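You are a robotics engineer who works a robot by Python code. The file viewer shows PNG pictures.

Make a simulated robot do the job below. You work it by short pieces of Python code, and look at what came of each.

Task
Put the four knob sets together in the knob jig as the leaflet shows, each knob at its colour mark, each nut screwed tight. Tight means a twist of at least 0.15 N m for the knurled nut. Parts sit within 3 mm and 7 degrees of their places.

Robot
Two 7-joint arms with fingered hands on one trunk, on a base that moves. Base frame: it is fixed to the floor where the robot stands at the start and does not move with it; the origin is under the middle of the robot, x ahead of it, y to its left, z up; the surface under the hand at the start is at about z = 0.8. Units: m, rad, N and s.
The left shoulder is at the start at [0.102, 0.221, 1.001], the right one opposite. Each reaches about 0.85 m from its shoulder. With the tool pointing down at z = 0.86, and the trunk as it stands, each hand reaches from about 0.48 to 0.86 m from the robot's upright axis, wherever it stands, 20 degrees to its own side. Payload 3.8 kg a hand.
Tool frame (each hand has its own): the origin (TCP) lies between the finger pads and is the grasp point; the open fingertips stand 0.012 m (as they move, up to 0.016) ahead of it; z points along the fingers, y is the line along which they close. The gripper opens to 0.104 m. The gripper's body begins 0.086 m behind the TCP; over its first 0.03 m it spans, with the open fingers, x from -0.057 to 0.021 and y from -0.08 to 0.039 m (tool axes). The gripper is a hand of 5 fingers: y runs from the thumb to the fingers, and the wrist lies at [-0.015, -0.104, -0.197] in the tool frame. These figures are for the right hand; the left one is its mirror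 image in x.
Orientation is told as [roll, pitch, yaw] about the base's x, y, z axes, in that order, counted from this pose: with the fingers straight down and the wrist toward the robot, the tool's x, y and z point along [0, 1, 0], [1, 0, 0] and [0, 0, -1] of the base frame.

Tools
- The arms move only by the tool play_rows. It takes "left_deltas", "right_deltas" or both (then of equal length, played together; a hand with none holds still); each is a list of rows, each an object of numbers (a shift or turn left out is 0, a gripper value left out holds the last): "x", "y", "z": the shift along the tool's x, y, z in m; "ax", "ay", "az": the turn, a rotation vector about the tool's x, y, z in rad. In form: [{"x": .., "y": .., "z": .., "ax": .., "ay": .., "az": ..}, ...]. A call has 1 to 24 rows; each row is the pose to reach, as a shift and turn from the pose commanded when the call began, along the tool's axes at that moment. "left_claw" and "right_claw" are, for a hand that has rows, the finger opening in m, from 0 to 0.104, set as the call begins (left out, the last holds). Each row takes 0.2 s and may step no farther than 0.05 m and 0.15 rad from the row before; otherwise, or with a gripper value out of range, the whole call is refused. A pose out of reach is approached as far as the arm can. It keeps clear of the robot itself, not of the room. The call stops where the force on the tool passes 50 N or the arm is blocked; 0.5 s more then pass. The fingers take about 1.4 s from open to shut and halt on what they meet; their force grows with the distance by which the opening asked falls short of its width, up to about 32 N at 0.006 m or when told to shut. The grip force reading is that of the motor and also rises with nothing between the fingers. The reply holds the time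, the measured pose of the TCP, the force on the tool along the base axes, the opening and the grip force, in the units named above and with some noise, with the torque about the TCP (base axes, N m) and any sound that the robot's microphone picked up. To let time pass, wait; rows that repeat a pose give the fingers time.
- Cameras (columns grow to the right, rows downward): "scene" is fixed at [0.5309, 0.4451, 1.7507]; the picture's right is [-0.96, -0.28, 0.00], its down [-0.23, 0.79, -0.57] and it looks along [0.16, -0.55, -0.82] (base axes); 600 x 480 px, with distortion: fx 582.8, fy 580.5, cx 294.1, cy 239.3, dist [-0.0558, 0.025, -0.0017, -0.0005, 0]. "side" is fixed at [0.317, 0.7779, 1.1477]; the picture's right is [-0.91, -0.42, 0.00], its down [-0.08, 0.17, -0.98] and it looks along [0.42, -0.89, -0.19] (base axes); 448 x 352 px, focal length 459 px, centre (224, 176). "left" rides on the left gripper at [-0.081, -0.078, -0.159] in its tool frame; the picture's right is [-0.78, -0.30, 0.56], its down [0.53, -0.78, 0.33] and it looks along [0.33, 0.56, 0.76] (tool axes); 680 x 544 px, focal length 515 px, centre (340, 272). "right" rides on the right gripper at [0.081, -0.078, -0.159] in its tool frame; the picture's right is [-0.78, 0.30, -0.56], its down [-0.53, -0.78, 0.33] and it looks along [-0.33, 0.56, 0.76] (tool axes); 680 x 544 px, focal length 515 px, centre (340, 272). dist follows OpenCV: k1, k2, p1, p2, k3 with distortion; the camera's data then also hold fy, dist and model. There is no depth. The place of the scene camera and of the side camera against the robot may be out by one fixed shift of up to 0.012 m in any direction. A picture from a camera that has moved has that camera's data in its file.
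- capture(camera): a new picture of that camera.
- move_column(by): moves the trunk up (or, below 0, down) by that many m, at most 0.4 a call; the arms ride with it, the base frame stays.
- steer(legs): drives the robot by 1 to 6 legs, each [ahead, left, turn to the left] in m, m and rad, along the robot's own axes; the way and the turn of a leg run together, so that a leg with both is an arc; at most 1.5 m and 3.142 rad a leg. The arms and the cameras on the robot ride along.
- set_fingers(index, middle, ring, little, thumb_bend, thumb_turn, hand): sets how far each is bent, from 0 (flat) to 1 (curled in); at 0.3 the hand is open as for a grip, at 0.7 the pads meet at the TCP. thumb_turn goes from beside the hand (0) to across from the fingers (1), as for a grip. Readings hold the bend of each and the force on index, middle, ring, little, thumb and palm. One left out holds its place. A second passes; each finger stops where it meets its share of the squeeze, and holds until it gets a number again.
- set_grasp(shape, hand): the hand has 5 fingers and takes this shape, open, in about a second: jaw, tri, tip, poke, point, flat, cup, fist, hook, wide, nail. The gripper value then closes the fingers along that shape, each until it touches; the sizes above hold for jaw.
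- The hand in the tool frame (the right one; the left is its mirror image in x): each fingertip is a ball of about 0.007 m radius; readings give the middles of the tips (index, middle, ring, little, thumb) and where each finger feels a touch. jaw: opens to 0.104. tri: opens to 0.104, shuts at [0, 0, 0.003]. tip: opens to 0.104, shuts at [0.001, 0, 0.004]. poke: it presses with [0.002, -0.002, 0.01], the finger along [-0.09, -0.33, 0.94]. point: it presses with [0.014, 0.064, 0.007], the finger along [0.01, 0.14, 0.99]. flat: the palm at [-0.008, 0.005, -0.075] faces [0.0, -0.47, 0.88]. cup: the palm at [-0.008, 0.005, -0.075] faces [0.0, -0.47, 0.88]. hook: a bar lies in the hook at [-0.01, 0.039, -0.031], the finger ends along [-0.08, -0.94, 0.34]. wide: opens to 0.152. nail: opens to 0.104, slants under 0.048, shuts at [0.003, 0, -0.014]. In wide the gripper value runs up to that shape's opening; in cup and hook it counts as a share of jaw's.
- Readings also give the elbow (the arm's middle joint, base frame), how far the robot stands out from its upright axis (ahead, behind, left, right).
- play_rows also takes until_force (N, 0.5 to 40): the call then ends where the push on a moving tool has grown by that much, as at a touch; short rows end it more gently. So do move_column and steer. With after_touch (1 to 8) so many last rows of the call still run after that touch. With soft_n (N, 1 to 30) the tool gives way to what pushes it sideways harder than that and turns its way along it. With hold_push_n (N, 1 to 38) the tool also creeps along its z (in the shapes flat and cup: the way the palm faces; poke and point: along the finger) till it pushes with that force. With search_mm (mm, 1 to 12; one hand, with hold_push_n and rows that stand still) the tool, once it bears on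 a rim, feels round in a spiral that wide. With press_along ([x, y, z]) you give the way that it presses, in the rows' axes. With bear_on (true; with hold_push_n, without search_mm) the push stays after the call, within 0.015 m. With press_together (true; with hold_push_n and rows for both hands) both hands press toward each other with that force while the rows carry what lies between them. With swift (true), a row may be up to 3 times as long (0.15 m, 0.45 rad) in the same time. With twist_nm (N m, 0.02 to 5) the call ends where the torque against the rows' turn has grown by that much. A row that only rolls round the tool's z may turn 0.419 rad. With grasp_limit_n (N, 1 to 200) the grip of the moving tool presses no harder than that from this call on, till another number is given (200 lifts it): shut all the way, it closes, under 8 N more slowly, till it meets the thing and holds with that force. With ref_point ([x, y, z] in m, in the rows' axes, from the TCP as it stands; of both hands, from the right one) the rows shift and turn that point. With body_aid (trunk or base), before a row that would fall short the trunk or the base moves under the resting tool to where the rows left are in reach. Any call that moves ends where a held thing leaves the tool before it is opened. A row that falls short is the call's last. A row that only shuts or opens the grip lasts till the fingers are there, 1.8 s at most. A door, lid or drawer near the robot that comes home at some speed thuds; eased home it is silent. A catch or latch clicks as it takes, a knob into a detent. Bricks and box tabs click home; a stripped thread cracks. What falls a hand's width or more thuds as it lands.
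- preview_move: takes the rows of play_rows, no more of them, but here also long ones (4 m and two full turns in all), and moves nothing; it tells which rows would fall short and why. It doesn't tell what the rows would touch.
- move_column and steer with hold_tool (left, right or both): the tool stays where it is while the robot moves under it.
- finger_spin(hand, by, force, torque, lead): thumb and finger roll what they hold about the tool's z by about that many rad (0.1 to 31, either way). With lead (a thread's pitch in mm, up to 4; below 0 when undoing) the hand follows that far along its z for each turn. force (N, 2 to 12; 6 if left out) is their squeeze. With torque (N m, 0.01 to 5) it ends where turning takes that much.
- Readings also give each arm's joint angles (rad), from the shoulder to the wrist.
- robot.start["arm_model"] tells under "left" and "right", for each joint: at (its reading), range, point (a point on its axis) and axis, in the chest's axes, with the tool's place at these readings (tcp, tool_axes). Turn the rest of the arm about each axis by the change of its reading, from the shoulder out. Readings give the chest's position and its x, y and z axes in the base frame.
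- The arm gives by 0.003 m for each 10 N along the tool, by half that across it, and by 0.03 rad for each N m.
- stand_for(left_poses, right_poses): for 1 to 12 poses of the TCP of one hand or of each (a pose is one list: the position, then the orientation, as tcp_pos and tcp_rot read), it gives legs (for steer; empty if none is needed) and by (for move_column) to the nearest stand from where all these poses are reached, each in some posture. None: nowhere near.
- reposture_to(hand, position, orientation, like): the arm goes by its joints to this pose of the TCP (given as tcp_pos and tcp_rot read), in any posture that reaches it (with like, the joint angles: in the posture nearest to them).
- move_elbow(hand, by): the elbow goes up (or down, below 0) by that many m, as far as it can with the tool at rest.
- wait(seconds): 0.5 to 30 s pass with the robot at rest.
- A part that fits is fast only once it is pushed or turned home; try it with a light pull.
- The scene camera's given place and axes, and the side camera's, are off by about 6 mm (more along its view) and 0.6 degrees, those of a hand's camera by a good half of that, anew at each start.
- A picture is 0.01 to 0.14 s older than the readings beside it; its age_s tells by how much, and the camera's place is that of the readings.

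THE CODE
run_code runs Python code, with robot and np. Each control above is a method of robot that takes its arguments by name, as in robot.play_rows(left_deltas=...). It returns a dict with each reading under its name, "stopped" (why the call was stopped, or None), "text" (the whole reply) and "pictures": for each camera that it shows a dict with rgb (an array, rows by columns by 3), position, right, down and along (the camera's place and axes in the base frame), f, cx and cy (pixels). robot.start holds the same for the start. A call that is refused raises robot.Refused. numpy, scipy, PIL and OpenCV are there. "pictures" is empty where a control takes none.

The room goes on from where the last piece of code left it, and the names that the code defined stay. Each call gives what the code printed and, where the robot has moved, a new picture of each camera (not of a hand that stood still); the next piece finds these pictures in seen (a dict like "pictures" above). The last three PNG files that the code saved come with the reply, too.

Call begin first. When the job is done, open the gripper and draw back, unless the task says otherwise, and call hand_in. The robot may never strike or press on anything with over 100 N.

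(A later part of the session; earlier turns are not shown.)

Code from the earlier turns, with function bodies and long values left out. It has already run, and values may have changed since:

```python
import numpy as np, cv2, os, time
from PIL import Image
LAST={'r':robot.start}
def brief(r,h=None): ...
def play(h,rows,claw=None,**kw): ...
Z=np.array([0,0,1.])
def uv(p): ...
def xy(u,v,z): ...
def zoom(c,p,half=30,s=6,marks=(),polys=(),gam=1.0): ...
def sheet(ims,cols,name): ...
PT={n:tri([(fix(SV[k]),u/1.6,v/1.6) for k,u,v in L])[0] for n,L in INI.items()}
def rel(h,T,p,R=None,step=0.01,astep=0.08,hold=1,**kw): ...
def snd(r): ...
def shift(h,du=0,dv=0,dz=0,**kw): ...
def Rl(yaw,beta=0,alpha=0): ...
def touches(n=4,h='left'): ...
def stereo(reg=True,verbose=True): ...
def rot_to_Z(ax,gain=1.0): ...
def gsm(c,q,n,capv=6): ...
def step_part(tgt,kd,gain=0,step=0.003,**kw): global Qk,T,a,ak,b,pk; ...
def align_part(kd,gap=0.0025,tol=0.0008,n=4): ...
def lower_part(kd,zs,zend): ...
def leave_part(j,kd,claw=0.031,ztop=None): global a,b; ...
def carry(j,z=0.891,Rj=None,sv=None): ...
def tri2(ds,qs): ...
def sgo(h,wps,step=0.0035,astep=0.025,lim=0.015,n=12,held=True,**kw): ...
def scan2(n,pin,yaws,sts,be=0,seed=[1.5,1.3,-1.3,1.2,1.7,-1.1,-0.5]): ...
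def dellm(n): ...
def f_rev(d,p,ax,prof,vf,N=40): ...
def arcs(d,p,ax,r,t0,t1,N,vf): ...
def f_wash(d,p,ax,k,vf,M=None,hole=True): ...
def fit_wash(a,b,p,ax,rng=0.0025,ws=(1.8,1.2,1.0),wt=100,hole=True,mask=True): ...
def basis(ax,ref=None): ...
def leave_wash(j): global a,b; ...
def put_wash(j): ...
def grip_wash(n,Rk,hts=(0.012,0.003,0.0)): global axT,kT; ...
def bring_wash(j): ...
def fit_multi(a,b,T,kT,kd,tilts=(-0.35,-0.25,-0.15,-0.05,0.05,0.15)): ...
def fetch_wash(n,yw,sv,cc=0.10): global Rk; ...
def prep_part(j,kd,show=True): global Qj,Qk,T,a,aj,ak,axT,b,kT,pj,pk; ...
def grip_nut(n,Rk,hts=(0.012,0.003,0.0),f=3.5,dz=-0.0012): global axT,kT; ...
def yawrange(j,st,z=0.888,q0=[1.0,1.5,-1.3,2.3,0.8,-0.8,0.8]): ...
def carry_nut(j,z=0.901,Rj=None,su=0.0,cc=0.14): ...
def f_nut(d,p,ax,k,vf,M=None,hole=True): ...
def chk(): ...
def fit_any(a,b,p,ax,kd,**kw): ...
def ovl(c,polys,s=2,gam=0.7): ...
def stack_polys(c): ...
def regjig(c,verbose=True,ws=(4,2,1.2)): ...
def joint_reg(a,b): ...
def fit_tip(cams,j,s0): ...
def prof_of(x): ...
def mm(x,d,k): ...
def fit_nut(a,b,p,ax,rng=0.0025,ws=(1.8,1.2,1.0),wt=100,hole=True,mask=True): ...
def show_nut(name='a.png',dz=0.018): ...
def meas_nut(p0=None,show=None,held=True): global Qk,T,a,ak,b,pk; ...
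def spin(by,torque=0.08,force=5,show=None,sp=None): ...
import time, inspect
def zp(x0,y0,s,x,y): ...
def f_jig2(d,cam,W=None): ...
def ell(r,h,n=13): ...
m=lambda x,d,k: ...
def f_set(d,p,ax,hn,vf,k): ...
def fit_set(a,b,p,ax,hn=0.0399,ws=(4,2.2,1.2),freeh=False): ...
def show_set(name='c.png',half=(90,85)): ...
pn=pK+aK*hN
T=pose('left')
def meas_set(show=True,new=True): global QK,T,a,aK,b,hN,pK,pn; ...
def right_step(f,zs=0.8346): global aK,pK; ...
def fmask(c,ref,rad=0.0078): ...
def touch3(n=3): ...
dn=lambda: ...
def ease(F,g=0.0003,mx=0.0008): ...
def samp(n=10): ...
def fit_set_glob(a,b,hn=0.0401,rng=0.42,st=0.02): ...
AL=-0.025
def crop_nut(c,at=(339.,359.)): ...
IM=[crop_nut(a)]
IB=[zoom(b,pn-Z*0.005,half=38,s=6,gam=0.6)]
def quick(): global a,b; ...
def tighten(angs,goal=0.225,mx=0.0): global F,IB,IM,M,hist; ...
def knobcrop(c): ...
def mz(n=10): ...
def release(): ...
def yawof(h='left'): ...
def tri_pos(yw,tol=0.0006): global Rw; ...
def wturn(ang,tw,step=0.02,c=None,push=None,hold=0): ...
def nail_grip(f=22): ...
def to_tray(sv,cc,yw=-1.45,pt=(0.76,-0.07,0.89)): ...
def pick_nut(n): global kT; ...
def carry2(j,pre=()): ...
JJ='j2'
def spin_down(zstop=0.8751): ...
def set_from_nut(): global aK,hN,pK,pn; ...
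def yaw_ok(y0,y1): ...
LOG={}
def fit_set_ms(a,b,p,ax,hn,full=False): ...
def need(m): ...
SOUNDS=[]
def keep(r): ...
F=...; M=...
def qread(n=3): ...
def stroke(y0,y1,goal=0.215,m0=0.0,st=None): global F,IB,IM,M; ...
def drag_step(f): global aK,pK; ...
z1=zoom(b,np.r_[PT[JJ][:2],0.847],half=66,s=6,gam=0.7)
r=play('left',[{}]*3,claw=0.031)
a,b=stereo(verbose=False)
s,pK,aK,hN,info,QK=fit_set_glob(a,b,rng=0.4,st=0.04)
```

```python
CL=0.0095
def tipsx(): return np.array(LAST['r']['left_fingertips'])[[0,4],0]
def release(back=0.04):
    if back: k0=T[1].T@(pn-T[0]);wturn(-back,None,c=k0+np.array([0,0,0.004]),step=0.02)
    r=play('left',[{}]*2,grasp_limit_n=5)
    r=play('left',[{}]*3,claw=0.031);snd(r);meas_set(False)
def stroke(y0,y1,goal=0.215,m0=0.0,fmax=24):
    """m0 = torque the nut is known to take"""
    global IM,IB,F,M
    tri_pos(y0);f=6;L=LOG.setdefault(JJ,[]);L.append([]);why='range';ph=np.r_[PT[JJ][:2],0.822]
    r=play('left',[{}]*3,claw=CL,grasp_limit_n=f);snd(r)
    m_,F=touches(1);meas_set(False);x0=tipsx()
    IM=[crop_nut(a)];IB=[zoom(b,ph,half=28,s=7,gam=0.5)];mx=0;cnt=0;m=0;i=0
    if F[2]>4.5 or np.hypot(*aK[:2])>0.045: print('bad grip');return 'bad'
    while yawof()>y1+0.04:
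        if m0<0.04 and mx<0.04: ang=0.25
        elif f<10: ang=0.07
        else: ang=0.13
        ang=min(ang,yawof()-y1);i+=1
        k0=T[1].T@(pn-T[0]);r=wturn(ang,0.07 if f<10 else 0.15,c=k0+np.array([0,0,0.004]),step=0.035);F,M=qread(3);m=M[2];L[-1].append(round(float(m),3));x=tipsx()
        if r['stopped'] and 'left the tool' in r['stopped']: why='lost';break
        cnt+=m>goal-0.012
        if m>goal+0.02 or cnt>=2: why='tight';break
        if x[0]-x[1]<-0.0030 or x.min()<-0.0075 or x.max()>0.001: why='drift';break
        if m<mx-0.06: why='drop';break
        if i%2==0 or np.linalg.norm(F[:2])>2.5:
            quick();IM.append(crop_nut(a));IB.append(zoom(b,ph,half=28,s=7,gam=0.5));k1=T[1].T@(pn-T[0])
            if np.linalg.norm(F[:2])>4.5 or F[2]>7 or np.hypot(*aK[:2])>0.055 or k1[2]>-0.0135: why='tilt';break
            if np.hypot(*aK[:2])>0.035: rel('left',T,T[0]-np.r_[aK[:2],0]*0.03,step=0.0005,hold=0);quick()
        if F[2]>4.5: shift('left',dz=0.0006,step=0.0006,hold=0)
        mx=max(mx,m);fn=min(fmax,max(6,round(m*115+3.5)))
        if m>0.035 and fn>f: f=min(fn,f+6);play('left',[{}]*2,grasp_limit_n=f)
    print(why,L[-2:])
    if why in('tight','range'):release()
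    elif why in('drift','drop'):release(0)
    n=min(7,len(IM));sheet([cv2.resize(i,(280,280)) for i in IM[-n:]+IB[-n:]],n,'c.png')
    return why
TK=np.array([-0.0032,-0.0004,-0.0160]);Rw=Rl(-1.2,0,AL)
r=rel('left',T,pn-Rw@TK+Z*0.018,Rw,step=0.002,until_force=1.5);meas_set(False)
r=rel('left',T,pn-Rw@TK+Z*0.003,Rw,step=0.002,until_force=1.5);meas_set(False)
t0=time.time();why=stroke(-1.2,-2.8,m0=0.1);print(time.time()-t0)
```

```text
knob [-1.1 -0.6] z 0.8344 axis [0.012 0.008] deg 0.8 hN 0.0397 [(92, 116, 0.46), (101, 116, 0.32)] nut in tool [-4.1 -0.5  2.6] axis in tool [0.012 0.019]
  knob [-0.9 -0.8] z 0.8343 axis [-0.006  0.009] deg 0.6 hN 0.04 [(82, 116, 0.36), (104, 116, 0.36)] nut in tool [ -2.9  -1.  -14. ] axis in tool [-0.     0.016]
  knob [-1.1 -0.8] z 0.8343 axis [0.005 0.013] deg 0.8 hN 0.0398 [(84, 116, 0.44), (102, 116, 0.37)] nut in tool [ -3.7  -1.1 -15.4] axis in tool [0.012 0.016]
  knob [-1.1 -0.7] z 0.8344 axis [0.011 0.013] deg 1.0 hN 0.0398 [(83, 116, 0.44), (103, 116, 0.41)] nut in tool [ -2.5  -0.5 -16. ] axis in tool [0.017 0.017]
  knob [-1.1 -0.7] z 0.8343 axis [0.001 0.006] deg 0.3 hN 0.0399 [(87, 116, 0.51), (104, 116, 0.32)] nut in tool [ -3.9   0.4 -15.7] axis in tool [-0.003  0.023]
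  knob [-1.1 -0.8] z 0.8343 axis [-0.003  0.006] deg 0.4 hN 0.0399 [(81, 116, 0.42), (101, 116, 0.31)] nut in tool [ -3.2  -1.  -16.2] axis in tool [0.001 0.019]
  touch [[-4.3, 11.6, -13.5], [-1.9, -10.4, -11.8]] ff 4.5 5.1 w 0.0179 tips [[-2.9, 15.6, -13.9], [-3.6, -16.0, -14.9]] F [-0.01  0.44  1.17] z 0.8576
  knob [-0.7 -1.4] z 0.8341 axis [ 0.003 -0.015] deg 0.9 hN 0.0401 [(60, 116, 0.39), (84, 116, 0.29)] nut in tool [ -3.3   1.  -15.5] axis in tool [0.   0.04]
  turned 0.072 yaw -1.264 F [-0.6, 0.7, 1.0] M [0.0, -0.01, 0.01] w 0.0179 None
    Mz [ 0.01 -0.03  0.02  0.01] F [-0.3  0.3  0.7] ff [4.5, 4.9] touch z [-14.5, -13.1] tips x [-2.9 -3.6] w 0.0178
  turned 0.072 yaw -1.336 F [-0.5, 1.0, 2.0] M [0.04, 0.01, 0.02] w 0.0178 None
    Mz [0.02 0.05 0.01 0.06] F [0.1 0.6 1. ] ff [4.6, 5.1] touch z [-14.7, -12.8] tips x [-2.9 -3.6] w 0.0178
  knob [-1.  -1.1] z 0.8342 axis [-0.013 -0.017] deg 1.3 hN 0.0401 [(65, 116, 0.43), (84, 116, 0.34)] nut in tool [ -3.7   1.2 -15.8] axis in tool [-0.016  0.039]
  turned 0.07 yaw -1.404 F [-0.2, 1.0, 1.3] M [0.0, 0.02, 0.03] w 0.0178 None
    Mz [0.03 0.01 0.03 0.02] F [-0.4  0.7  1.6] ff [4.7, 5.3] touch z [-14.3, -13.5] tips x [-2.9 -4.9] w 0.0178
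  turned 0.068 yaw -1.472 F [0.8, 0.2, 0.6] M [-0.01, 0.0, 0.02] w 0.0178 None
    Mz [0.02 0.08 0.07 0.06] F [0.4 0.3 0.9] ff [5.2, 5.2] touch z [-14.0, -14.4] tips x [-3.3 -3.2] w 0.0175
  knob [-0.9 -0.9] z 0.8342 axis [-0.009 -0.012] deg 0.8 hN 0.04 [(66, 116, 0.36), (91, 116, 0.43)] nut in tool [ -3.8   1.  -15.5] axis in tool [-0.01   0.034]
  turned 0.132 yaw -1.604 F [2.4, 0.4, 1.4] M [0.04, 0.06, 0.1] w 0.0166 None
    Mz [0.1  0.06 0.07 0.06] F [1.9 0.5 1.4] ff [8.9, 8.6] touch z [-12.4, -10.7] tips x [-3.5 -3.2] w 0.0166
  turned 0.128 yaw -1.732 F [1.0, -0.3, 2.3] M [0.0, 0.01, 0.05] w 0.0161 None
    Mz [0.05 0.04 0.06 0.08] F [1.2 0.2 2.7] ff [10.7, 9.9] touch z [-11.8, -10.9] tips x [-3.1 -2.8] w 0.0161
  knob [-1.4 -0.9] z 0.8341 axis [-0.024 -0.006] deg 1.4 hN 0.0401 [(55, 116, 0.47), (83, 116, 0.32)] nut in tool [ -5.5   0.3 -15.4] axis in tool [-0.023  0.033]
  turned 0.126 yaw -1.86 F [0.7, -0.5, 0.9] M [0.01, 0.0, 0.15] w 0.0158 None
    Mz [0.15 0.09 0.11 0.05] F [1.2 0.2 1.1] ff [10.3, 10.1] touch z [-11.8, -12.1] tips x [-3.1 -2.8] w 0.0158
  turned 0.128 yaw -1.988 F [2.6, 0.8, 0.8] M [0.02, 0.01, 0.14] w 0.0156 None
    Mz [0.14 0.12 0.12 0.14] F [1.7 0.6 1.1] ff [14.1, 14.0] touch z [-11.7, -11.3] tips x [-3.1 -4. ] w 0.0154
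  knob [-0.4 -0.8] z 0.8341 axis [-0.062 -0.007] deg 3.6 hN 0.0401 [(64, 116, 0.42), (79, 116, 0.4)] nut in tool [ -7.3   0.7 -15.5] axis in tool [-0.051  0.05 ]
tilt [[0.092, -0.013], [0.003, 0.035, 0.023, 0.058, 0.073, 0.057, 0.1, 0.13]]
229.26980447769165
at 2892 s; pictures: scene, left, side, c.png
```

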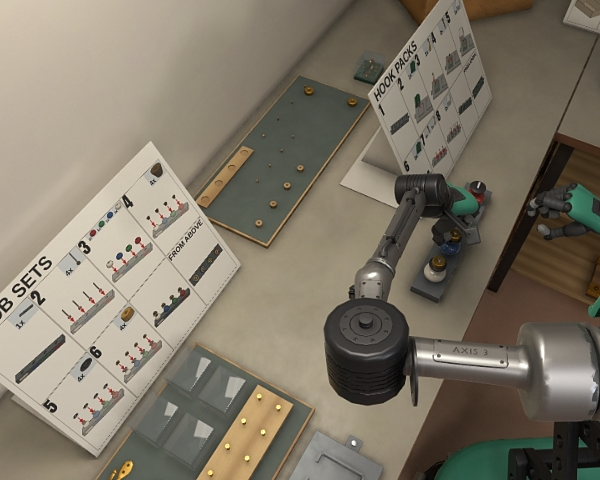

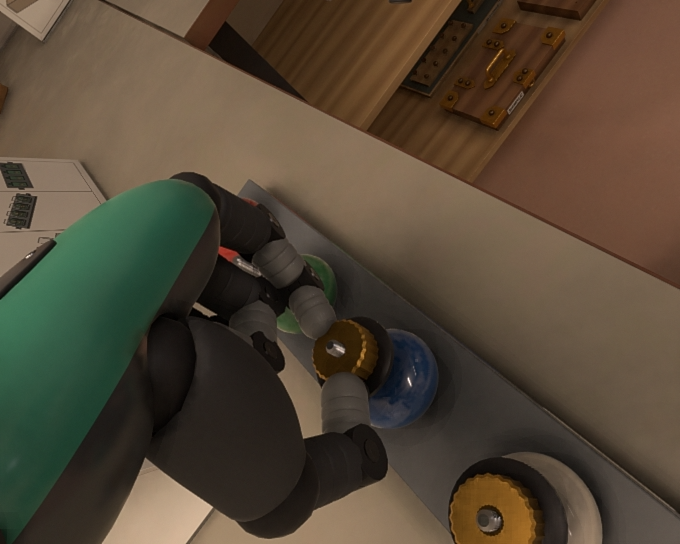

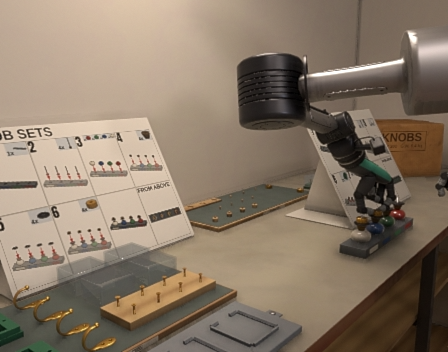

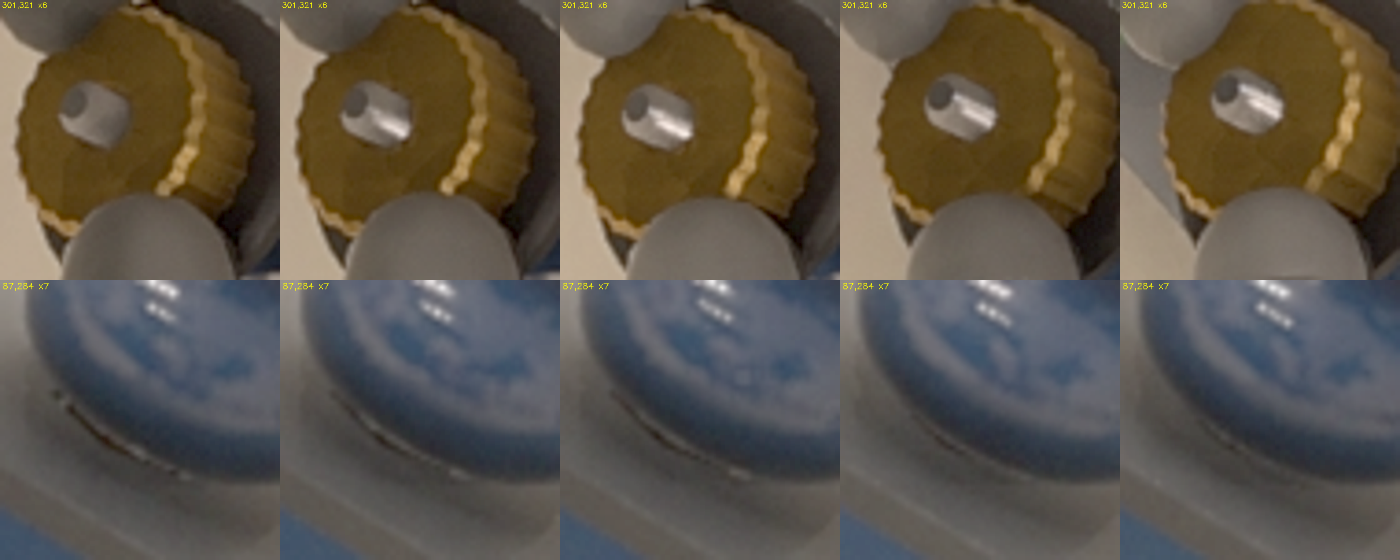

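```python
release(0)
def stroke(y0,y1,goal=0.215,m0=0.0,fmax=27):
    """m0 = torque the nut is known to take"""
    global IM,IB,F,M
    tri_pos(y0);f=7;L=LOG.setdefault(JJ,[]);L.append([]);why='range';ph=np.r_[PT[JJ][:2],0.822]
    r=play('left',[{}]*3,claw=CL,grasp_limit_n=f);snd(r)
    m_,F=touches(1);meas_set(False)
    IM=[crop_nut(a)];IB=[zoom(b,ph,half=28,s=7,gam=0.5)];mx=0;cnt=0;m=0;i=0;ms=[]
    if F[2]>4.5 or np.hypot(*aK[:2])>0.045: print('bad grip');return 'bad'
    while yawof()>y1+0.04:
        if m0<0.04 and mx<0.04: ang=0.25
        elif f<10: ang=0.06
        else: ang=0.14
        ang=min(ang,yawof()-y1);i+=1
        k0=T[1].T@(pn-T[0]);r=wturn(ang,0.07 if f<10 else 0.15,c=k0+np.array([0,0,0.004]),step=0.035);F,M=qread(3);m=M[2];L[-1].append(round(float(m),3));x=tipsx();ms.append(m)
        if r['stopped'] and 'left the tool' in r['stopped']: why='lost';break
        cnt+=m>goal-0.012
        if m>goal+0.02 or cnt>=2: why='tight';break
        if x[0]-x[1]<-0.0033 or x.min()<-0.0078 or x.max()>0.001: why='drift';break
        if m<mx-0.06: why='drop';break
        if f>=10 or i%2==0:
            quick();IM.append(crop_nut(a));IB.append(zoom(b,ph,half=28,s=7,gam=0.5));k1=T[1].T@(pn-T[0])
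            if np.linalg.norm(F[:2])>4.5 or F[2]>7 or np.hypot(*aK[:2])>0.06 or k1[2]>-0.0135 or abs(k1[0]-x.mean())>0.003: why='tilt';break
            if np.hypot(*aK[:2])>0.035: rel('left',T,T[0]-np.r_[aK[:2],0]*0.03,step=0.0005,hold=0);quick()
        if F[2]>4.5: shift('left',dz=0.0006,step=0.0006,hold=0)
        mx=max(mx,m);fn=min(fmax,round(max(m,m0)*125+8))
        if (m>0.03 or (m0>0.04 and y0-yawof()>0.26)) and fn>f+1:
            while f<fn: f=min(fn,f+7);play('left',[{}]*2,grasp_limit_n=f)
            qread(1)
    print(why,L[-2:])
    if why in('tight','range'):release()
    elif why in('drift','drop','tilt'):release(0)
    n=min(7,len(IM));sheet([cv2.resize(i,(280,280)) for i in IM[-n:]+IB[-n:]],n,'c.png')
    return why
TK=np.array([-0.0028,-0.0005,-0.0161]);CL=0.008
t0=time.time();why=stroke(-1.1,-2.8,m0=0.13);print(time.time()-t0)
```

```text
knob [-0.3 -0.5] z 0.8342 axis [-0.013  0.004] deg 0.8 hN 0.0401 [(43, 116, 0.43), (96, 116, 0.34)] nut in tool [ -6.   -1.3 -17. ] axis in tool [-0.009  0.02 ]
  knob [-0.9 -0.7] z 0.8344 axis [0.001 0.008] deg 0.4 hN 0.0399 [(83, 116, 0.39), (106, 116, 0.33)] nut in tool [ -2.7   1.3 -11.4] axis in tool [0.004 0.017]
  knob [-1.  -0.6] z 0.8344 axis [0.008 0.005] deg 0.5 hN 0.0399 [(83, 116, 0.38), (103, 116, 0.3)] nut in tool [ -2.7   0.  -15.2] axis in tool [0.009 0.023]
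  knob [-0.8 -0.7] z 0.8344 axis [0.003 0.005] deg 0.3 hN 0.0399 [(81, 116, 0.44), (101, 116, 0.26)] nut in tool [ -3.1  -1.3 -17. ] axis in tool [0.005 0.02 ]
  knob [-1.  -0.6] z 0.8344 axis [0.013 0.003] deg 0.7 hN 0.0399 [(87, 116, 0.35), (100, 116, 0.33)] nut in tool [ -1.8   0.8 -16.1] axis in tool [0.013 0.027]
  knob [-0.9 -0.7] z 0.8344 axis [0.007 0.005] deg 0.5 hN 0.0398 [(80, 116, 0.31), (99, 116, 0.24)] nut in tool [ -2.6  -1.3 -15.9] axis in tool [0.004 0.027]
  touch [[-1.9, 10.5, -12.7], [-2.9, -10.0, -13.1]] ff 5.7 5.6 w 0.0176 tips [[-2.5, 15.1, -13.5], [-3.6, -16.4, -14.6]] F [-0.16  0.32  0.85] z 0.8588
  knob [-0.5 -1.5] z 0.8344 axis [ 0.017 -0.026] deg 1.8 hN 0.04 [(67, 116, 0.35), (77, 116, 0.37)] nut in tool [ -2.7   0.9 -15.7] axis in tool [-0.001  0.059]
  turned 0.058 yaw -1.158 F [-0.5, 0.6, 0.7] M [0.01, -0.01, -0.01] w 0.0178 None
    Mz [-0.01  0.01 -0.04 -0.03] F [-0.1  0.2  0.5] ff [5.3, 5.3] touch z [-12.9, -13.1] tips x [-2.5 -3.6] w 0.0178
  turned 0.057 yaw -1.213 F [0.5, 0.1, -0.2] M [0.02, 0.01, 0.04] w 0.0175 None
    Mz [ 0.04  0.02  0.02 -0.01] F [ 0.4  0.9 -0.1] ff [5.0, 5.3] touch z [-12.6, -11.9] tips x [-2.5 -3.6] w 0.0174
  knob [-0.7 -1.2] z 0.8346 axis [ 0.029 -0.037] deg 2.7 hN 0.0398 [(67, 116, 0.3), (80, 116, 0.3)] nut in tool [ -2.9   1.4 -15.3] axis in tool [0.009 0.073]
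  knob [-0.8 -1. ] z 0.8345 axis [ 0.015 -0.015] deg 1.2 hN 0.0399 [(66, 116, 0.35), (82, 116, 0.26)] nut in tool [ -3.    1.1 -15.3] axis in tool [0.005 0.047]
  turned 0.06 yaw -1.278 F [-0.5, -0.1, 1.4] M [-0.04, -0.02, 0.03] w 0.0175 None
    Mz [0.03 0.02 0.02 0.04] F [0.  0.2 0.8] ff [5.6, 6.2] touch z [-13.0, -12.3] tips x [-2.5 -3.6] w 0.0175
  turned 0.059 yaw -1.337 F [-1.2, 0.6, 1.0] M [-0.01, 0.0, 0.07] w 0.0175 None
    Mz [0.07 0.08 0.06 0.04] F [-0.3  0.1  1. ] ff [5.8, 5.9] touch z [-13.2, -11.7] tips x [-2.5 -2.4] w 0.0175
  knob [-0.8 -0.7] z 0.8343 axis [ 0.006 -0.007] deg 0.5 hN 0.04 [(63, 116, 0.24), (85, 116, 0.34)] nut in tool [ -3.1   1.2 -15.8] axis in tool [0.    0.037]
    Mz [0.21 0.15] F [1.7 1.6 2. ] ff [20.3, 22.6] touch z [-10.2, -10.8] tips x [-9.2 -3.3] w 0.0157
  turned 0.145 yaw -1.478 F [1.1, 1.6, 1.2] M [0.03, 0.0, -0.03] w 0.0156 None
    Mz [-0.03 -0.03 -0.03  0.01] F [1.  1.5 1.3] ff [20.7, 23.4] touch z [-9.8, -8.9] tips x [-2.9 -4. ] w 0.0157
drop [[0.003, 0.035, 0.023, 0.058, 0.073, 0.057, 0.1, 0.13], [-0.018, 0.018, 0.028, 0.062, -0.02]]
  knob [-0.8 -0.9] z 0.8342 axis [-0.002  0.002] deg 0.2 hN 0.04 [(79, 116, 0.44), (106, 116, 0.35)] nut in tool [ -3.2   0.5 -15.7] axis in tool [-0.005  0.026]
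191.1769335269928
at 2923 s; pictures: scene, left, side, c.png
```

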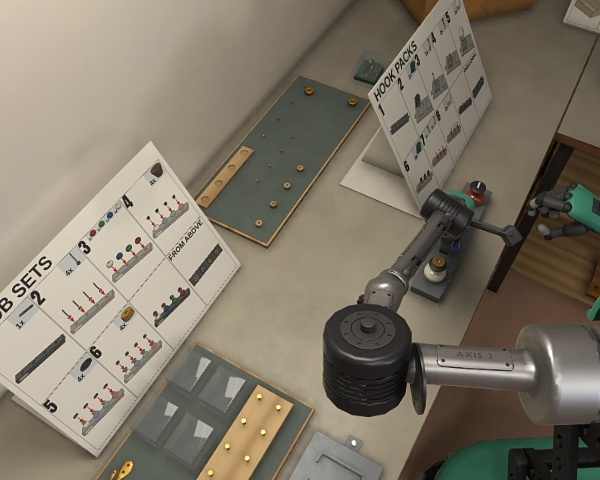

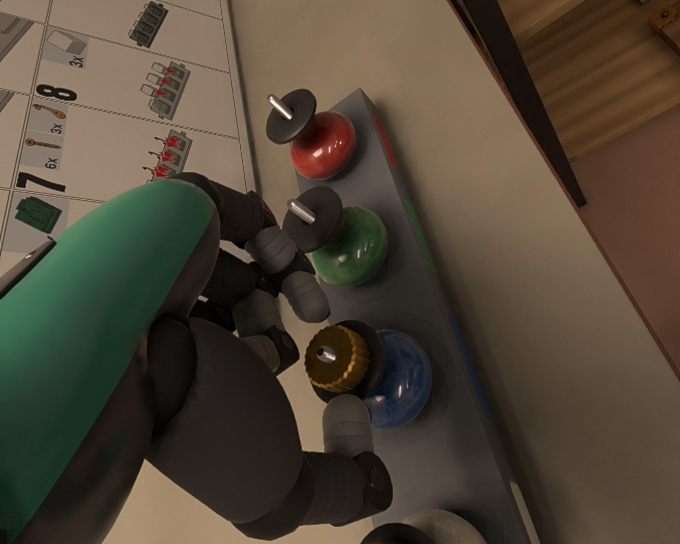

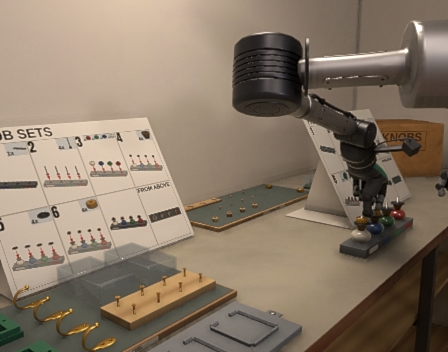

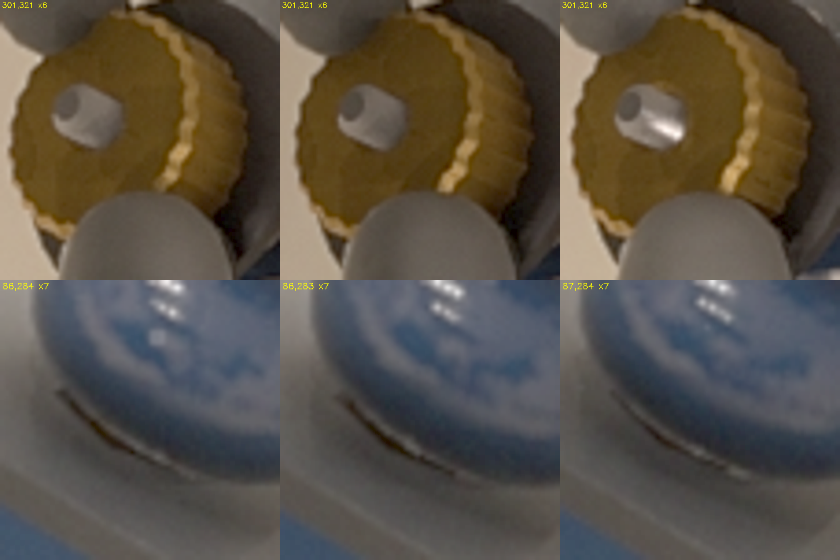

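```python
def stroke2(y0,y1,f=24,goal=0.215,ang0=0.12):
    global IM,IB,F,M
    tri_pos(y0);L=LOG.setdefault(JJ,[]);L.append([]);why='range';ph=np.r_[PT[JJ][:2],0.822]
    r=play('left',[{}]*3,claw=CL,grasp_limit_n=6)
    for ff in (12,f): r=play('left',[{}]*2,grasp_limit_n=ff);print('   tips',np.round(np.array(r['left_fingertips'])[[0,4]]*1000,1).tolist(),r['left_moment'],r['left_force'])
    m_,F=touches(1);quick()
    IM=[crop_nut(a)];IB=[zoom(b,pn-Z*0.005,half=38,s=6,gam=0.6)];mx=0;cnt=0
    while yawof()>y1+0.04:
        k0=T[1].T@(pn-T[0]);r=wturn(min(ang0,yawof()-y1),0.15,c=k0+np.array([0,0,0.004]),step=0.03);F,M=qread(3);m=M[2];L[-1].append(round(float(m),3));x=tipsx()
        if r['stopped'] and 'left the tool' in r['stopped']: why='lost';break
        quick();IM.append(crop_nut(a));IB.append(zoom(b,pn-Z*0.005,half=38,s=6,gam=0.6));k1=T[1].T@(pn-T[0])
        cnt+=m>goal-0.012
        if m>goal+0.02 or cnt>=2: why='tight';break
        if x[0]-x[1]<-0.0035 or x.min()<-0.0078 or x.max()>0.001: why='drift';break
        if np.linalg.norm(F[:2])>4.5 or F[2]>7 or np.hypot(*aK[:2])>0.06 or k1[2]>-0.0135 or abs(k1[0]-x.mean())>0.003: why='tilt';break
        if np.hypot(*aK[:2])>0.035: rel('left',T,T[0]-np.r_[aK[:2],0]*0.03,step=0.0005,hold=0);quick()
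        if F[2]>4.5: shift('left',dz=0.0006,step=0.0006,hold=0)
        mx=max(mx,m)
    print(why,L[-1])
    if why in('tight','range'):release()
    elif why in('drift','drop','tilt'):release(0)
    n=min(5,len(IM));sheet([cv2.resize(i,(390,390)) for i in IM[-n:]+IB[-n:]],n,'c.png')
    return why
TK=np.array([-0.0030,-0.0007,-0.0158]);CL=0.007
t0=time.time();why=stroke2(-1.45,-2.8,f=24);print(time.time()-t0)
```

```text
knob [-0.7 -1.1] z 0.8342 axis [-0.004  0.007] deg 0.5 hN 0.04 [(79, 116, 0.46), (106, 116, 0.33)] nut in tool [ -3.1  -0.3 -15.8] axis in tool [-0.007  0.021]
   tips [[-2.8, 15.3, -13.7], [-2.8, -15.6, -15.1]] [0.04, 0.0, 0.04] [0.3, 1.0, 1.2]
   tips [[-9.6, 14.8, -13.3], [-2.8, -15.6, -15.1]] [0.07, 0.0, 0.14] [2.8, 2.6, 1.8]
  touch [[-2.9, 10.7, -10.2], [-1.4, -10.8, -8.9]] ff 21.1 24.3 w 0.0151 tips [[-3.4, 14.5, -14.4], [-3.0, -15.7, -14.7]] F [1.46 1.98 1.33] z 0.8587
  knob [-0.9 -1.1] z 0.8342 axis [ 0.006 -0.008] deg 0.6 hN 0.0399 [(56, 116, 0.4), (90, 116, 0.41)] nut in tool [ -2.4   1.  -15. ] axis in tool [0.002 0.035]
  turned 0.122 yaw -1.572 F [0.2, 1.1, 0.8] M [-0.01, 0.02, 0.01] w 0.0154 None
    Mz [ 0.01  0.01  0.01 -0.01] F [-0.1  1.   0.6] ff [21.5, 23.6] touch z [-9.5, -8.5] tips x [-3.4 -4.1] w 0.0154
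  knob [-0.7 -1.5] z 0.8341 axis [-0.005 -0.005] deg 0.4 hN 0.04 [(62, 116, 0.39), (92, 116, 0.36)] nut in tool [ -3.5   0.9 -15.2] axis in tool [-0.005  0.028]
  turned 0.05 yaw -1.622 F [-0.3, 1.1, 1.4] M [0.03, -0.01, 0.01] w 0.0152 stopped in row 4 (left hand): the torque grew by the amount asked; the commanded pose is now the measured one
    Mz [ 0.01 -0.03 -0.03 -0.01] F [0.  1.2 1.3] ff [21.0, 23.2] touch z [-8.8, -7.8] tips x [-2.4 -1.5] w 0.0152
  knob [ 0.3 -1.4] z 0.8344 axis [-0.062 -0.023] deg 3.8 hN 0.0398 [(36, 116, 0.44), (63, 116, 0.35)] nut in tool [ -5.9   1.6 -14.8] axis in tool [-0.061  0.046]
tilt [0.005, -0.015]
  knob [-0.7 -0.6] z 0.8343 axis [-0.008  0.005] deg 0.5 hN 0.0399 [(73, 116, 0.38), (101, 116, 0.29)] nut in tool [ -5.3  -0.6 -15.5] axis in tool [-0.009  0.017]
122.17232537269592
at 2935 s; pictures: scene, left, side, c.png
```

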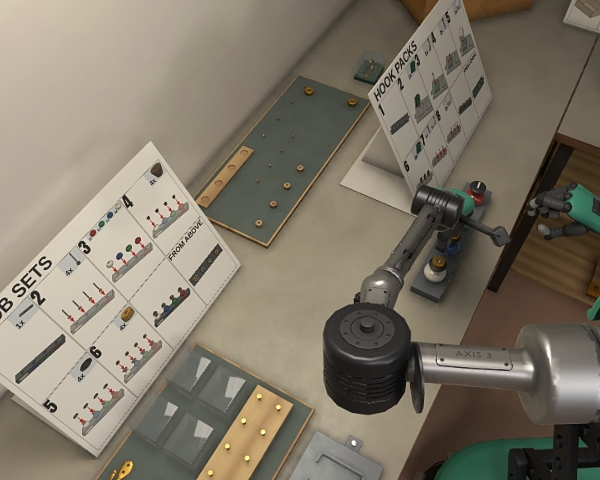

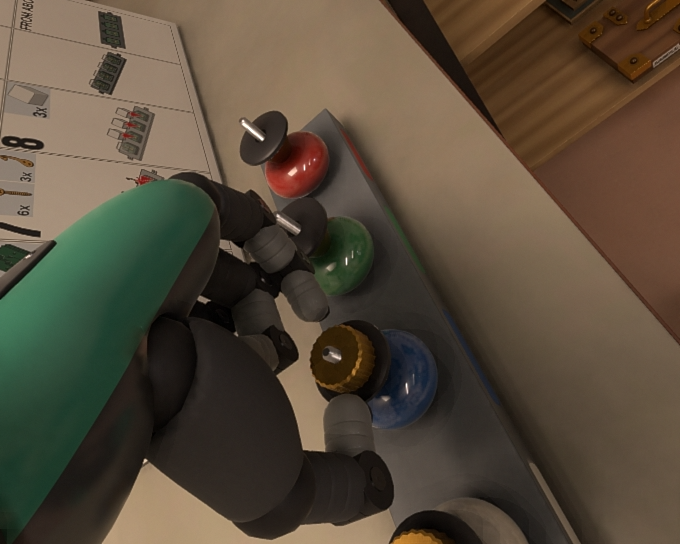

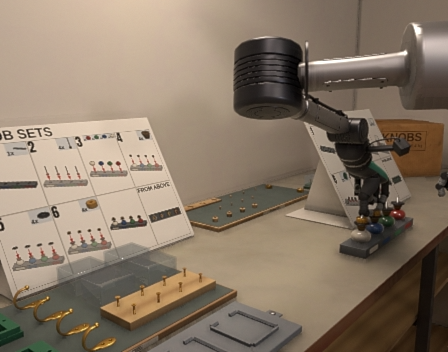

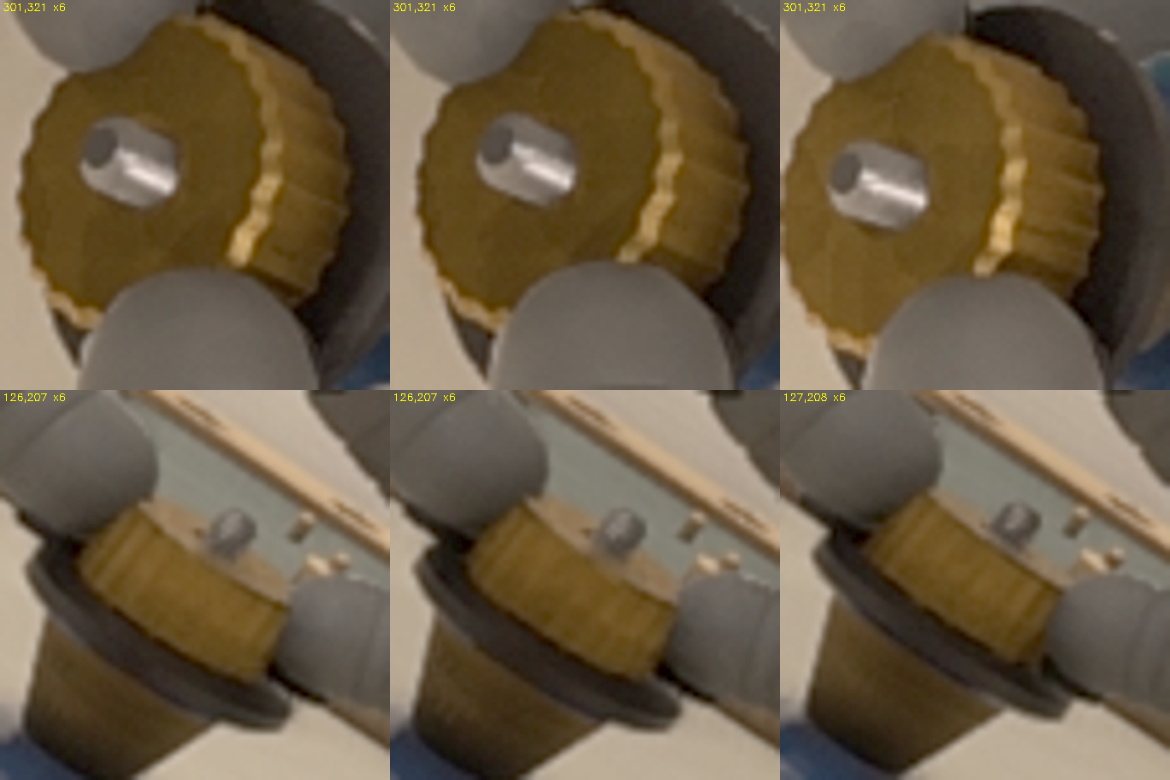

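```python
def ftips(): return np.round(np.array(LAST['r']['left_fingertips'])[[0,4]]*1000,1).tolist()
r=shift('left',dz=0.004,step=0.001);r=shift('left',dz=0.03,step=0.004)
r=play('left',[{}]*3,claw=0.016);print('before',ftips(),r['left_bend'])
r=keep(robot.set_grasp(shape='nail',hand='left'))
r=play('left',[{}]*3,claw=0.016);print('after',ftips(),r['left_bend'])
r=play('left',[{}]*3,claw=0.031)
meas_set(False)
TK=np.array([-0.0028,0.0,-0.0162]);AL=0.0;Rw=Rl(-1.2,0,AL)
r=rel('left',T,pn-Rw@TK+Z*0.016,Rw,step=0.003,until_force=1.5);meas_set(False)
r=rel('left',T,pn-Rw@TK+Z*0.003,Rw,step=0.002,until_force=1.5);meas_set(False)
def test_grip(yw,fs=(6,12,18,24),n=6):
    tri_pos(yw)
    for i,ff in enumerate(fs):
        r=play('left',[{}]*3,claw=CL if i==0 else None,grasp_limit_n=ff);print('  ',ff,ftips(),r['left_moment'],r['left_force'],r['left_width'])
    for i in range(n):
        r=play('left',[{}]);print('   ..',ftips(),r['left_moment'],r['left_force'],[r['left_finger forces'][k] for k in (0,4)])
    touches(1);meas_set()
test_grip(-1.2)
```

```text
before [[-3.3, 14.6, -13.6], [-3.4, -15.4, -14.1]] [0.73, 0.93, 0.95, 0.96, 0.5, 1.0]
after [[-3.2, 14.9, -14.0], [-3.2, -16.5, -14.9]] [0.73, 0.93, 0.95, 0.96, 0.5, 1.0]
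  knob [-0.6 -0.5] z 0.8343 axis [0.004 0.005] deg 0.4 hN 0.0399 [(96, 116, 0.46), (104, 116, 0.38)] nut in tool [-5.3 -1.7 18.9] axis in tool [0.004 0.017]
  knob [-0.9 -0.6] z 0.8343 axis [0.009 0.008] deg 0.7 hN 0.0398 [(80, 116, 0.44), (102, 116, 0.35)] nut in tool [-2.3 -0.1 -0.7] axis in tool [ 0.011 -0.   ]
  knob [-0.8 -0.6] z 0.8343 axis [0.001 0.004] deg 0.3 hN 0.0399 [(81, 116, 0.36), (103, 116, 0.39)] nut in tool [ -2.4  -0.3 -12.7] axis in tool [ 0.    -0.009]
  knob [-0.9 -0.6] z 0.8343 axis [-0.001  0.003] deg 0.2 hN 0.0399 [(89, 116, 0.42), (104, 116, 0.33)] nut in tool [ -3.1   0.2 -16.4] axis in tool [-0.     0.001]
   6 [[-2.7, 15.7, -14.4], [-3.5, -16.0, -15.1]] [-0.01, -0.01, 0.0] [-0.1, 0.0, -0.3] 0.0176
   12 [[-2.7, 15.7, -14.4], [-2.1, -15.5, -15.5]] [0.0, 0.01, -0.05] [0.5, 0.1, 1.0] 0.0173
   18 [[-3.3, 15.6, -14.2], [-3.1, -15.2, -15.3]] [-0.01, -0.05, -0.02] [1.8, 0.5, 1.5] 0.0168
   24 [[-3.1, 16.1, -14.9], [-2.2, -15.0, -15.2]] [-0.02, 0.02, -0.01] [-0.7, 0.0, 1.9] 0.0163
   .. [[-3.1, 16.1, -14.9], [-2.2, -15.0, -15.2]] [-0.02, -0.01, 0.0] [-0.7, -0.1, 1.3] [20.4, 20.6]
   .. [[-3.1, 16.1, -14.9], [-2.2, -15.0, -15.2]] [0.0, 0.0, -0.02] [-0.7, 0.2, 1.7] [20.5, 20.6]
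   .. [[-3.1, 16.1, -14.9], [-2.2, -15.0, -15.2]] [-0.02, -0.01, 0.02] [0.0, -0.3, 1.3] [20.5, 20.6]
   .. [[-3.1, 16.1, -14.9], [-2.2, -15.0, -15.2]] [-0.04, -0.01, 0.0] [-0.7, -0.2, 1.0] [20.4, 20.6]
   .. [[-3.1, 16.1, -14.9], [-2.2, -15.0, -15.2]] [-0.02, 0.02, -0.02] [-0.5, 0.3, 2.0] [20.6, 20.5]
   .. [[-3.1, 16.1, -14.9], [-2.2, -15.0, -15.2]] [0.01, -0.01, -0.01] [-0.2, -0.1, 0.8] [20.5, 20.6]
  touch [[-1.6, 11.3, -9.9], [-2.8, -10.1, -11.2]] ff 20.5 20.6 w 0.0162 tips [[-3.1, 16.1, -14.9], [-2.2, -15.0, -15.2]] F [-0.22  0.17  1.34] z 0.8577
  knob [-0.6 -0.9] z 0.8341 axis [ 0.009 -0.011] deg 0.8 hN 0.0401 [(62, 116, 0.38), (84, 116, 0.33)] nut in tool [ -2.8   1.4 -15.9] axis in tool [0.003 0.017]
at 2958 s; pictures: scene, left, side, c.png
```

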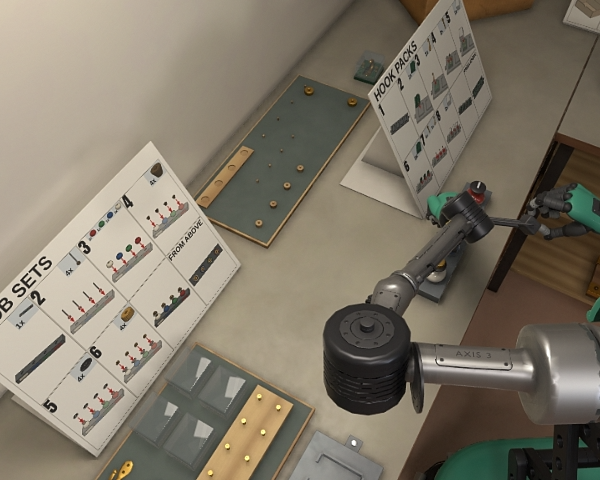

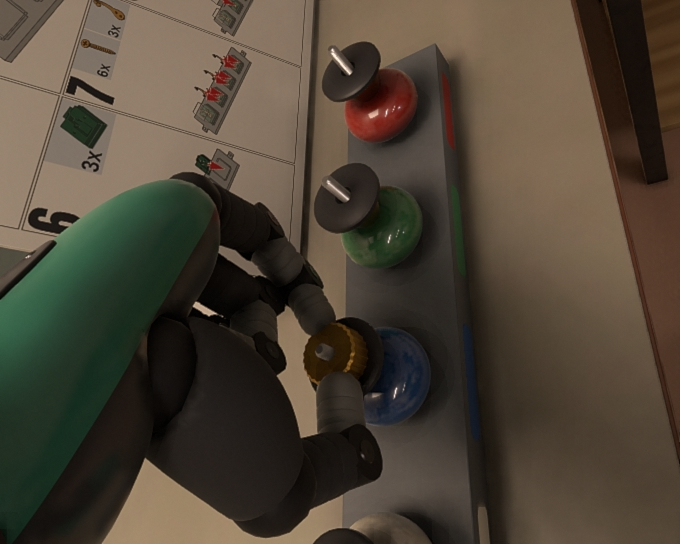

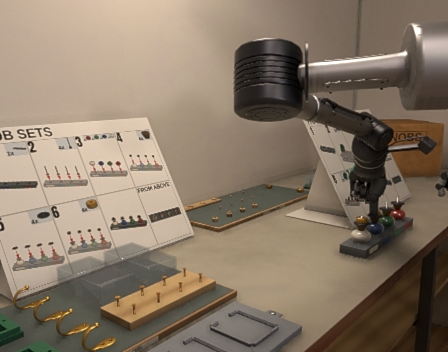

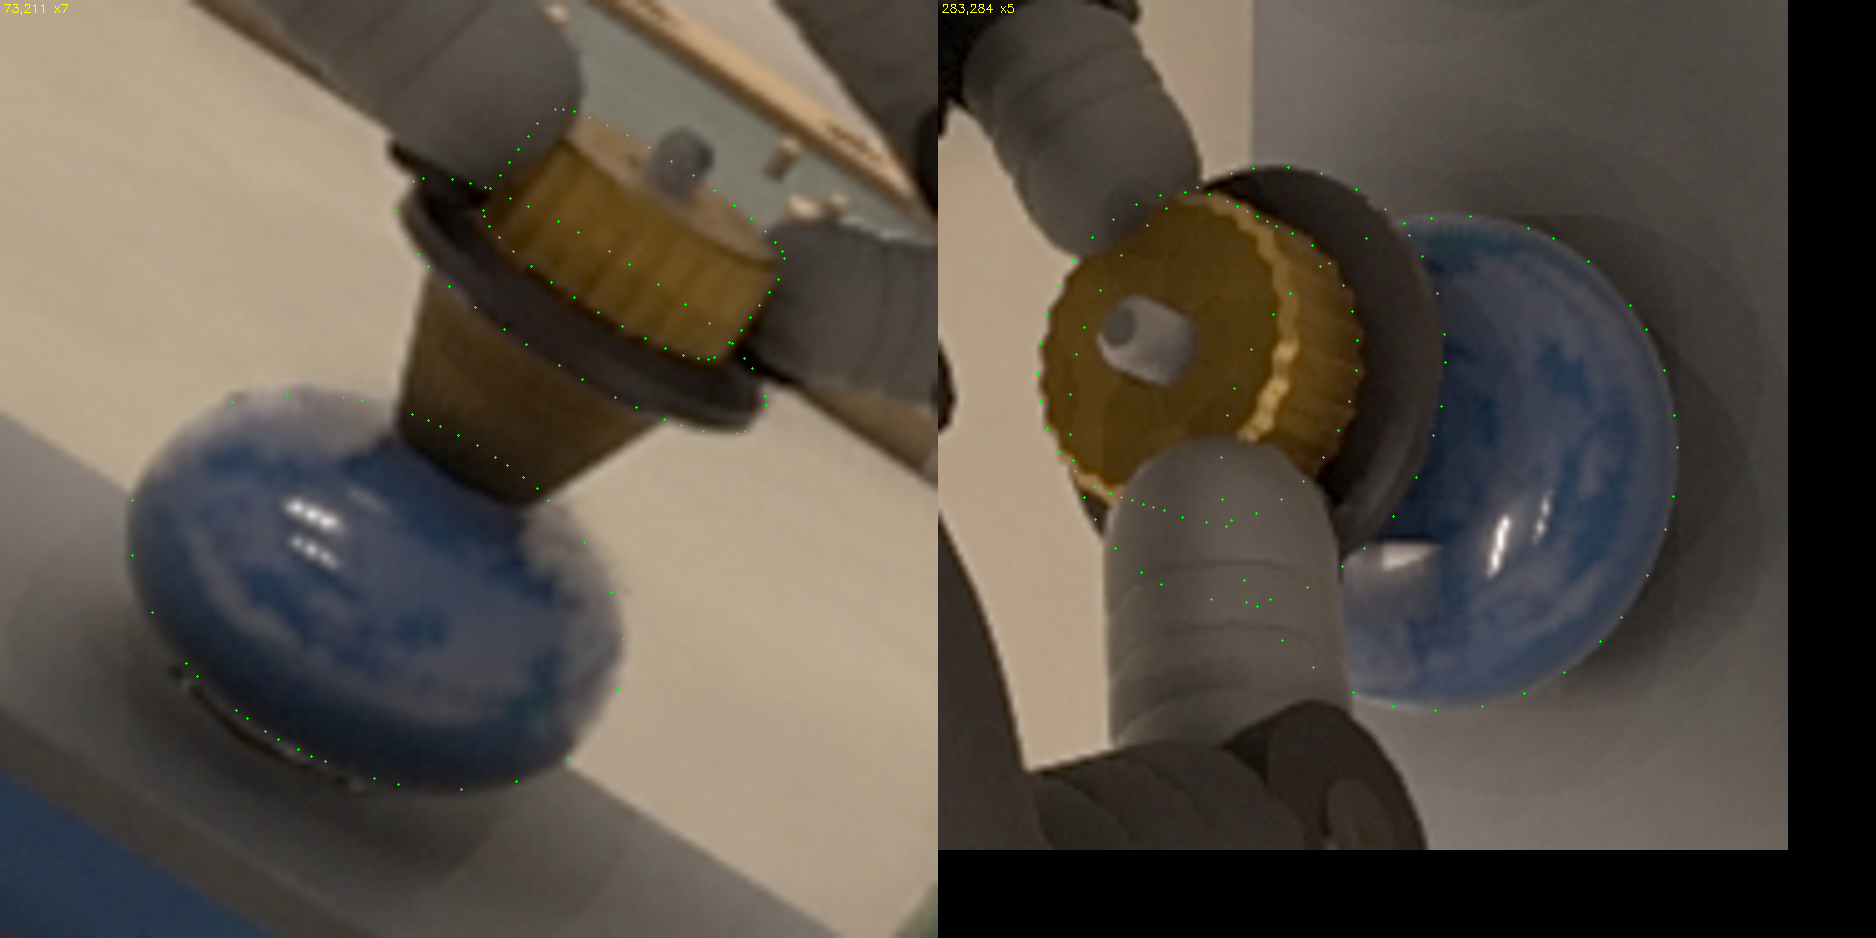

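```python
def turn_on(y1,goal=0.215,ang0=0.1,rel_=True):
    global IM,IB,F,M
    L=LOG.setdefault(JJ,[]);L.append([]);why='range'
    IM=[crop_nut(a)];IB=[zoom(b,pn-Z*0.005,half=38,s=6,gam=0.6)];mx=0;cnt=0
    while yawof()>y1+0.04:
        k0=T[1].T@(pn-T[0]);r=wturn(min(ang0,yawof()-y1),0.15,c=k0+np.array([0,0,0.004]),step=0.03);F,M=qread(3);m=M[2];L[-1].append(round(float(m),3));x=tipsx()
        if r['stopped'] and 'left the tool' in r['stopped']: why='lost';break
        quick();IM.append(crop_nut(a));IB.append(zoom(b,pn-Z*0.005,half=38,s=6,gam=0.6));k1=T[1].T@(pn-T[0])
        cnt+=m>goal-0.012
        if m>goal+0.02 or cnt>=2: why='tight';break
        if x[0]-x[1]<-0.0035 or x.min()<-0.0078 or x.max()>0.001: why='drift';break
        if np.linalg.norm(F[:2])>4.5 or F[2]>7 or np.hypot(*aK[:2])>0.06 or k1[2]>-0.0135 or abs(k1[0]-x.mean())>0.003: why='tilt';break
        if np.hypot(*aK[:2])>0.035: rel('left',T,T[0]-np.r_[aK[:2],0]*0.03,step=0.0005,hold=0);quick()
        if F[2]>4.5: shift('left',dz=0.0006,step=0.0006,hold=0)
        mx=max(mx,m)
    print(why,L[-1])
    if why=='tight' or (why=='range' and rel_):release()
    elif why in('drift','drop','tilt'):release(0)
    n=min(5,len(IM));sheet([cv2.resize(i,(390,390)) for i in IM[-n:]+IB[-n:]],n,'c.png')
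    return why
why=turn_on(-1.95,rel_=False)
```

```text
turned 0.1 yaw -1.294 F [0.1, 0.7, 3.4] M [-0.03, 0.02, 0.01] w 0.0163 None
    Mz [ 0.01 -0.02 -0.01  0.  ] F [0.2 0.3 3. ] ff [20.7, 21.0] touch z [-9.9, -11.5] tips x [-3.1 -2.4] w 0.0163
  knob [-0.5 -0.9] z 0.8343 axis [ 0.001 -0.018] deg 1.0 hN 0.0399 [(68, 116, 0.32), (84, 116, 0.27)] nut in tool [ -3.2   1.4 -16. ] axis in tool [0.002 0.022]
  turned 0.097 yaw -1.392 F [-0.3, -0.7, 0.9] M [-0.02, -0.01, -0.03] w 0.0163 None
    Mz [-0.03 -0.04 -0.01 -0.01] F [-0.2 -0.   0.4] ff [20.1, 20.7] touch z [-10.6, -11.7] tips x [-3.1 -3.1] w 0.0162
  knob [-0.7 -1.1] z 0.8343 axis [-0.003 -0.001] deg 0.2 hN 0.04 [(71, 116, 0.36), (82, 116, 0.32)] nut in tool [ -3.6   1.3 -15.9] axis in tool [0.004 0.005]
  turned 0.1 yaw -1.492 F [0.1, 0.4, 1.4] M [0.04, 0.0, 0.01] w 0.0161 None
    Mz [0.01 0.04 0.05 0.03] F [0.2 0.3 1. ] ff [20.0, 20.2] touch z [-10.2, -10.8] tips x [-3.1 -3.1] w 0.0161
  knob [-0.9 -0.8] z 0.8342 axis [0.002 0.005] deg 0.3 hN 0.04 [(64, 116, 0.41), (87, 116, 0.27)] nut in tool [ -3.8   1.2 -15.9] axis in tool [ 0.008 -0.   ]
  turned 0.096 yaw -1.594 F [0.2, 2.1, 0.3] M [-0.02, 0.01, 0.1] w 0.016 None
    Mz [0.1  0.15 0.19 0.16] F [0.6 1.2 1.1] ff [20.0, 20.4] touch z [-9.8, -10.3] tips x [-3.1 -4.5] w 0.016
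  knob [-0.8 -0.7] z 0.8343 axis [0.001 0.001] deg 0.1 hN 0.04 [(68, 116, 0.4), (90, 116, 0.34)] nut in tool [ -4.1   1.6 -15.8] axis in tool [0.005 0.001]
  turned 0.095 yaw -1.688 F [2.5, 1.9, 0.7] M [0.03, -0.02, 0.18] w 0.0158 None
    Mz [0.18 0.2  0.19 0.16] F [2. 2. 1.] ff [20.6, 21.3] touch z [-9.8, -10.3] tips x [-3.5 -4.7] w 0.0155
  knob [-0.8 -0.7] z 0.8342 axis [-0.006  0.004] deg 0.4 hN 0.04 [(61, 116, 0.32), (82, 116, 0.38)] nut in tool [ -4.6   1.4 -15.7] axis in tool [-0.004 -0.003]
  turned 0.098 yaw -1.786 F [2.9, 3.7, 1.7] M [0.0, 0.0, 0.24] w 0.0155 None
    Mz [0.24 0.21 0.26 0.24] F [2.1 3.4 1.5] ff [20.7, 23.5] touch z [-9.9, -9.4] tips x [-3.5 -4.1] w 0.0155
  knob [-0.7 -0.7] z 0.8343 axis [-0.01   0.002] deg 0.6 hN 0.04 [(62, 116, 0.41), (82, 116, 0.42)] nut in tool [ -4.8   1.3 -16.1] axis in tool [-0.009  0.001]
tight [-0.005, -0.022, 0.033, 0.15, 0.183, 0.237]
  turned -0.035 yaw -1.751 F [1.9, 4.0, 1.0] M [0.01, 0.03, 0.19] w 0.0155 None
  knob [ 0.  -0.5] z 0.834 axis [-0.013  0.015] deg 1.1 hN 0.0401 [(74, 116, 0.41), (109, 116, 0.38)] nut in tool [ -4.7  -1.  -17.1] axis in tool [-0.014 -0.011]
at 2974 s; pictures: scene, left, side, c.png
```

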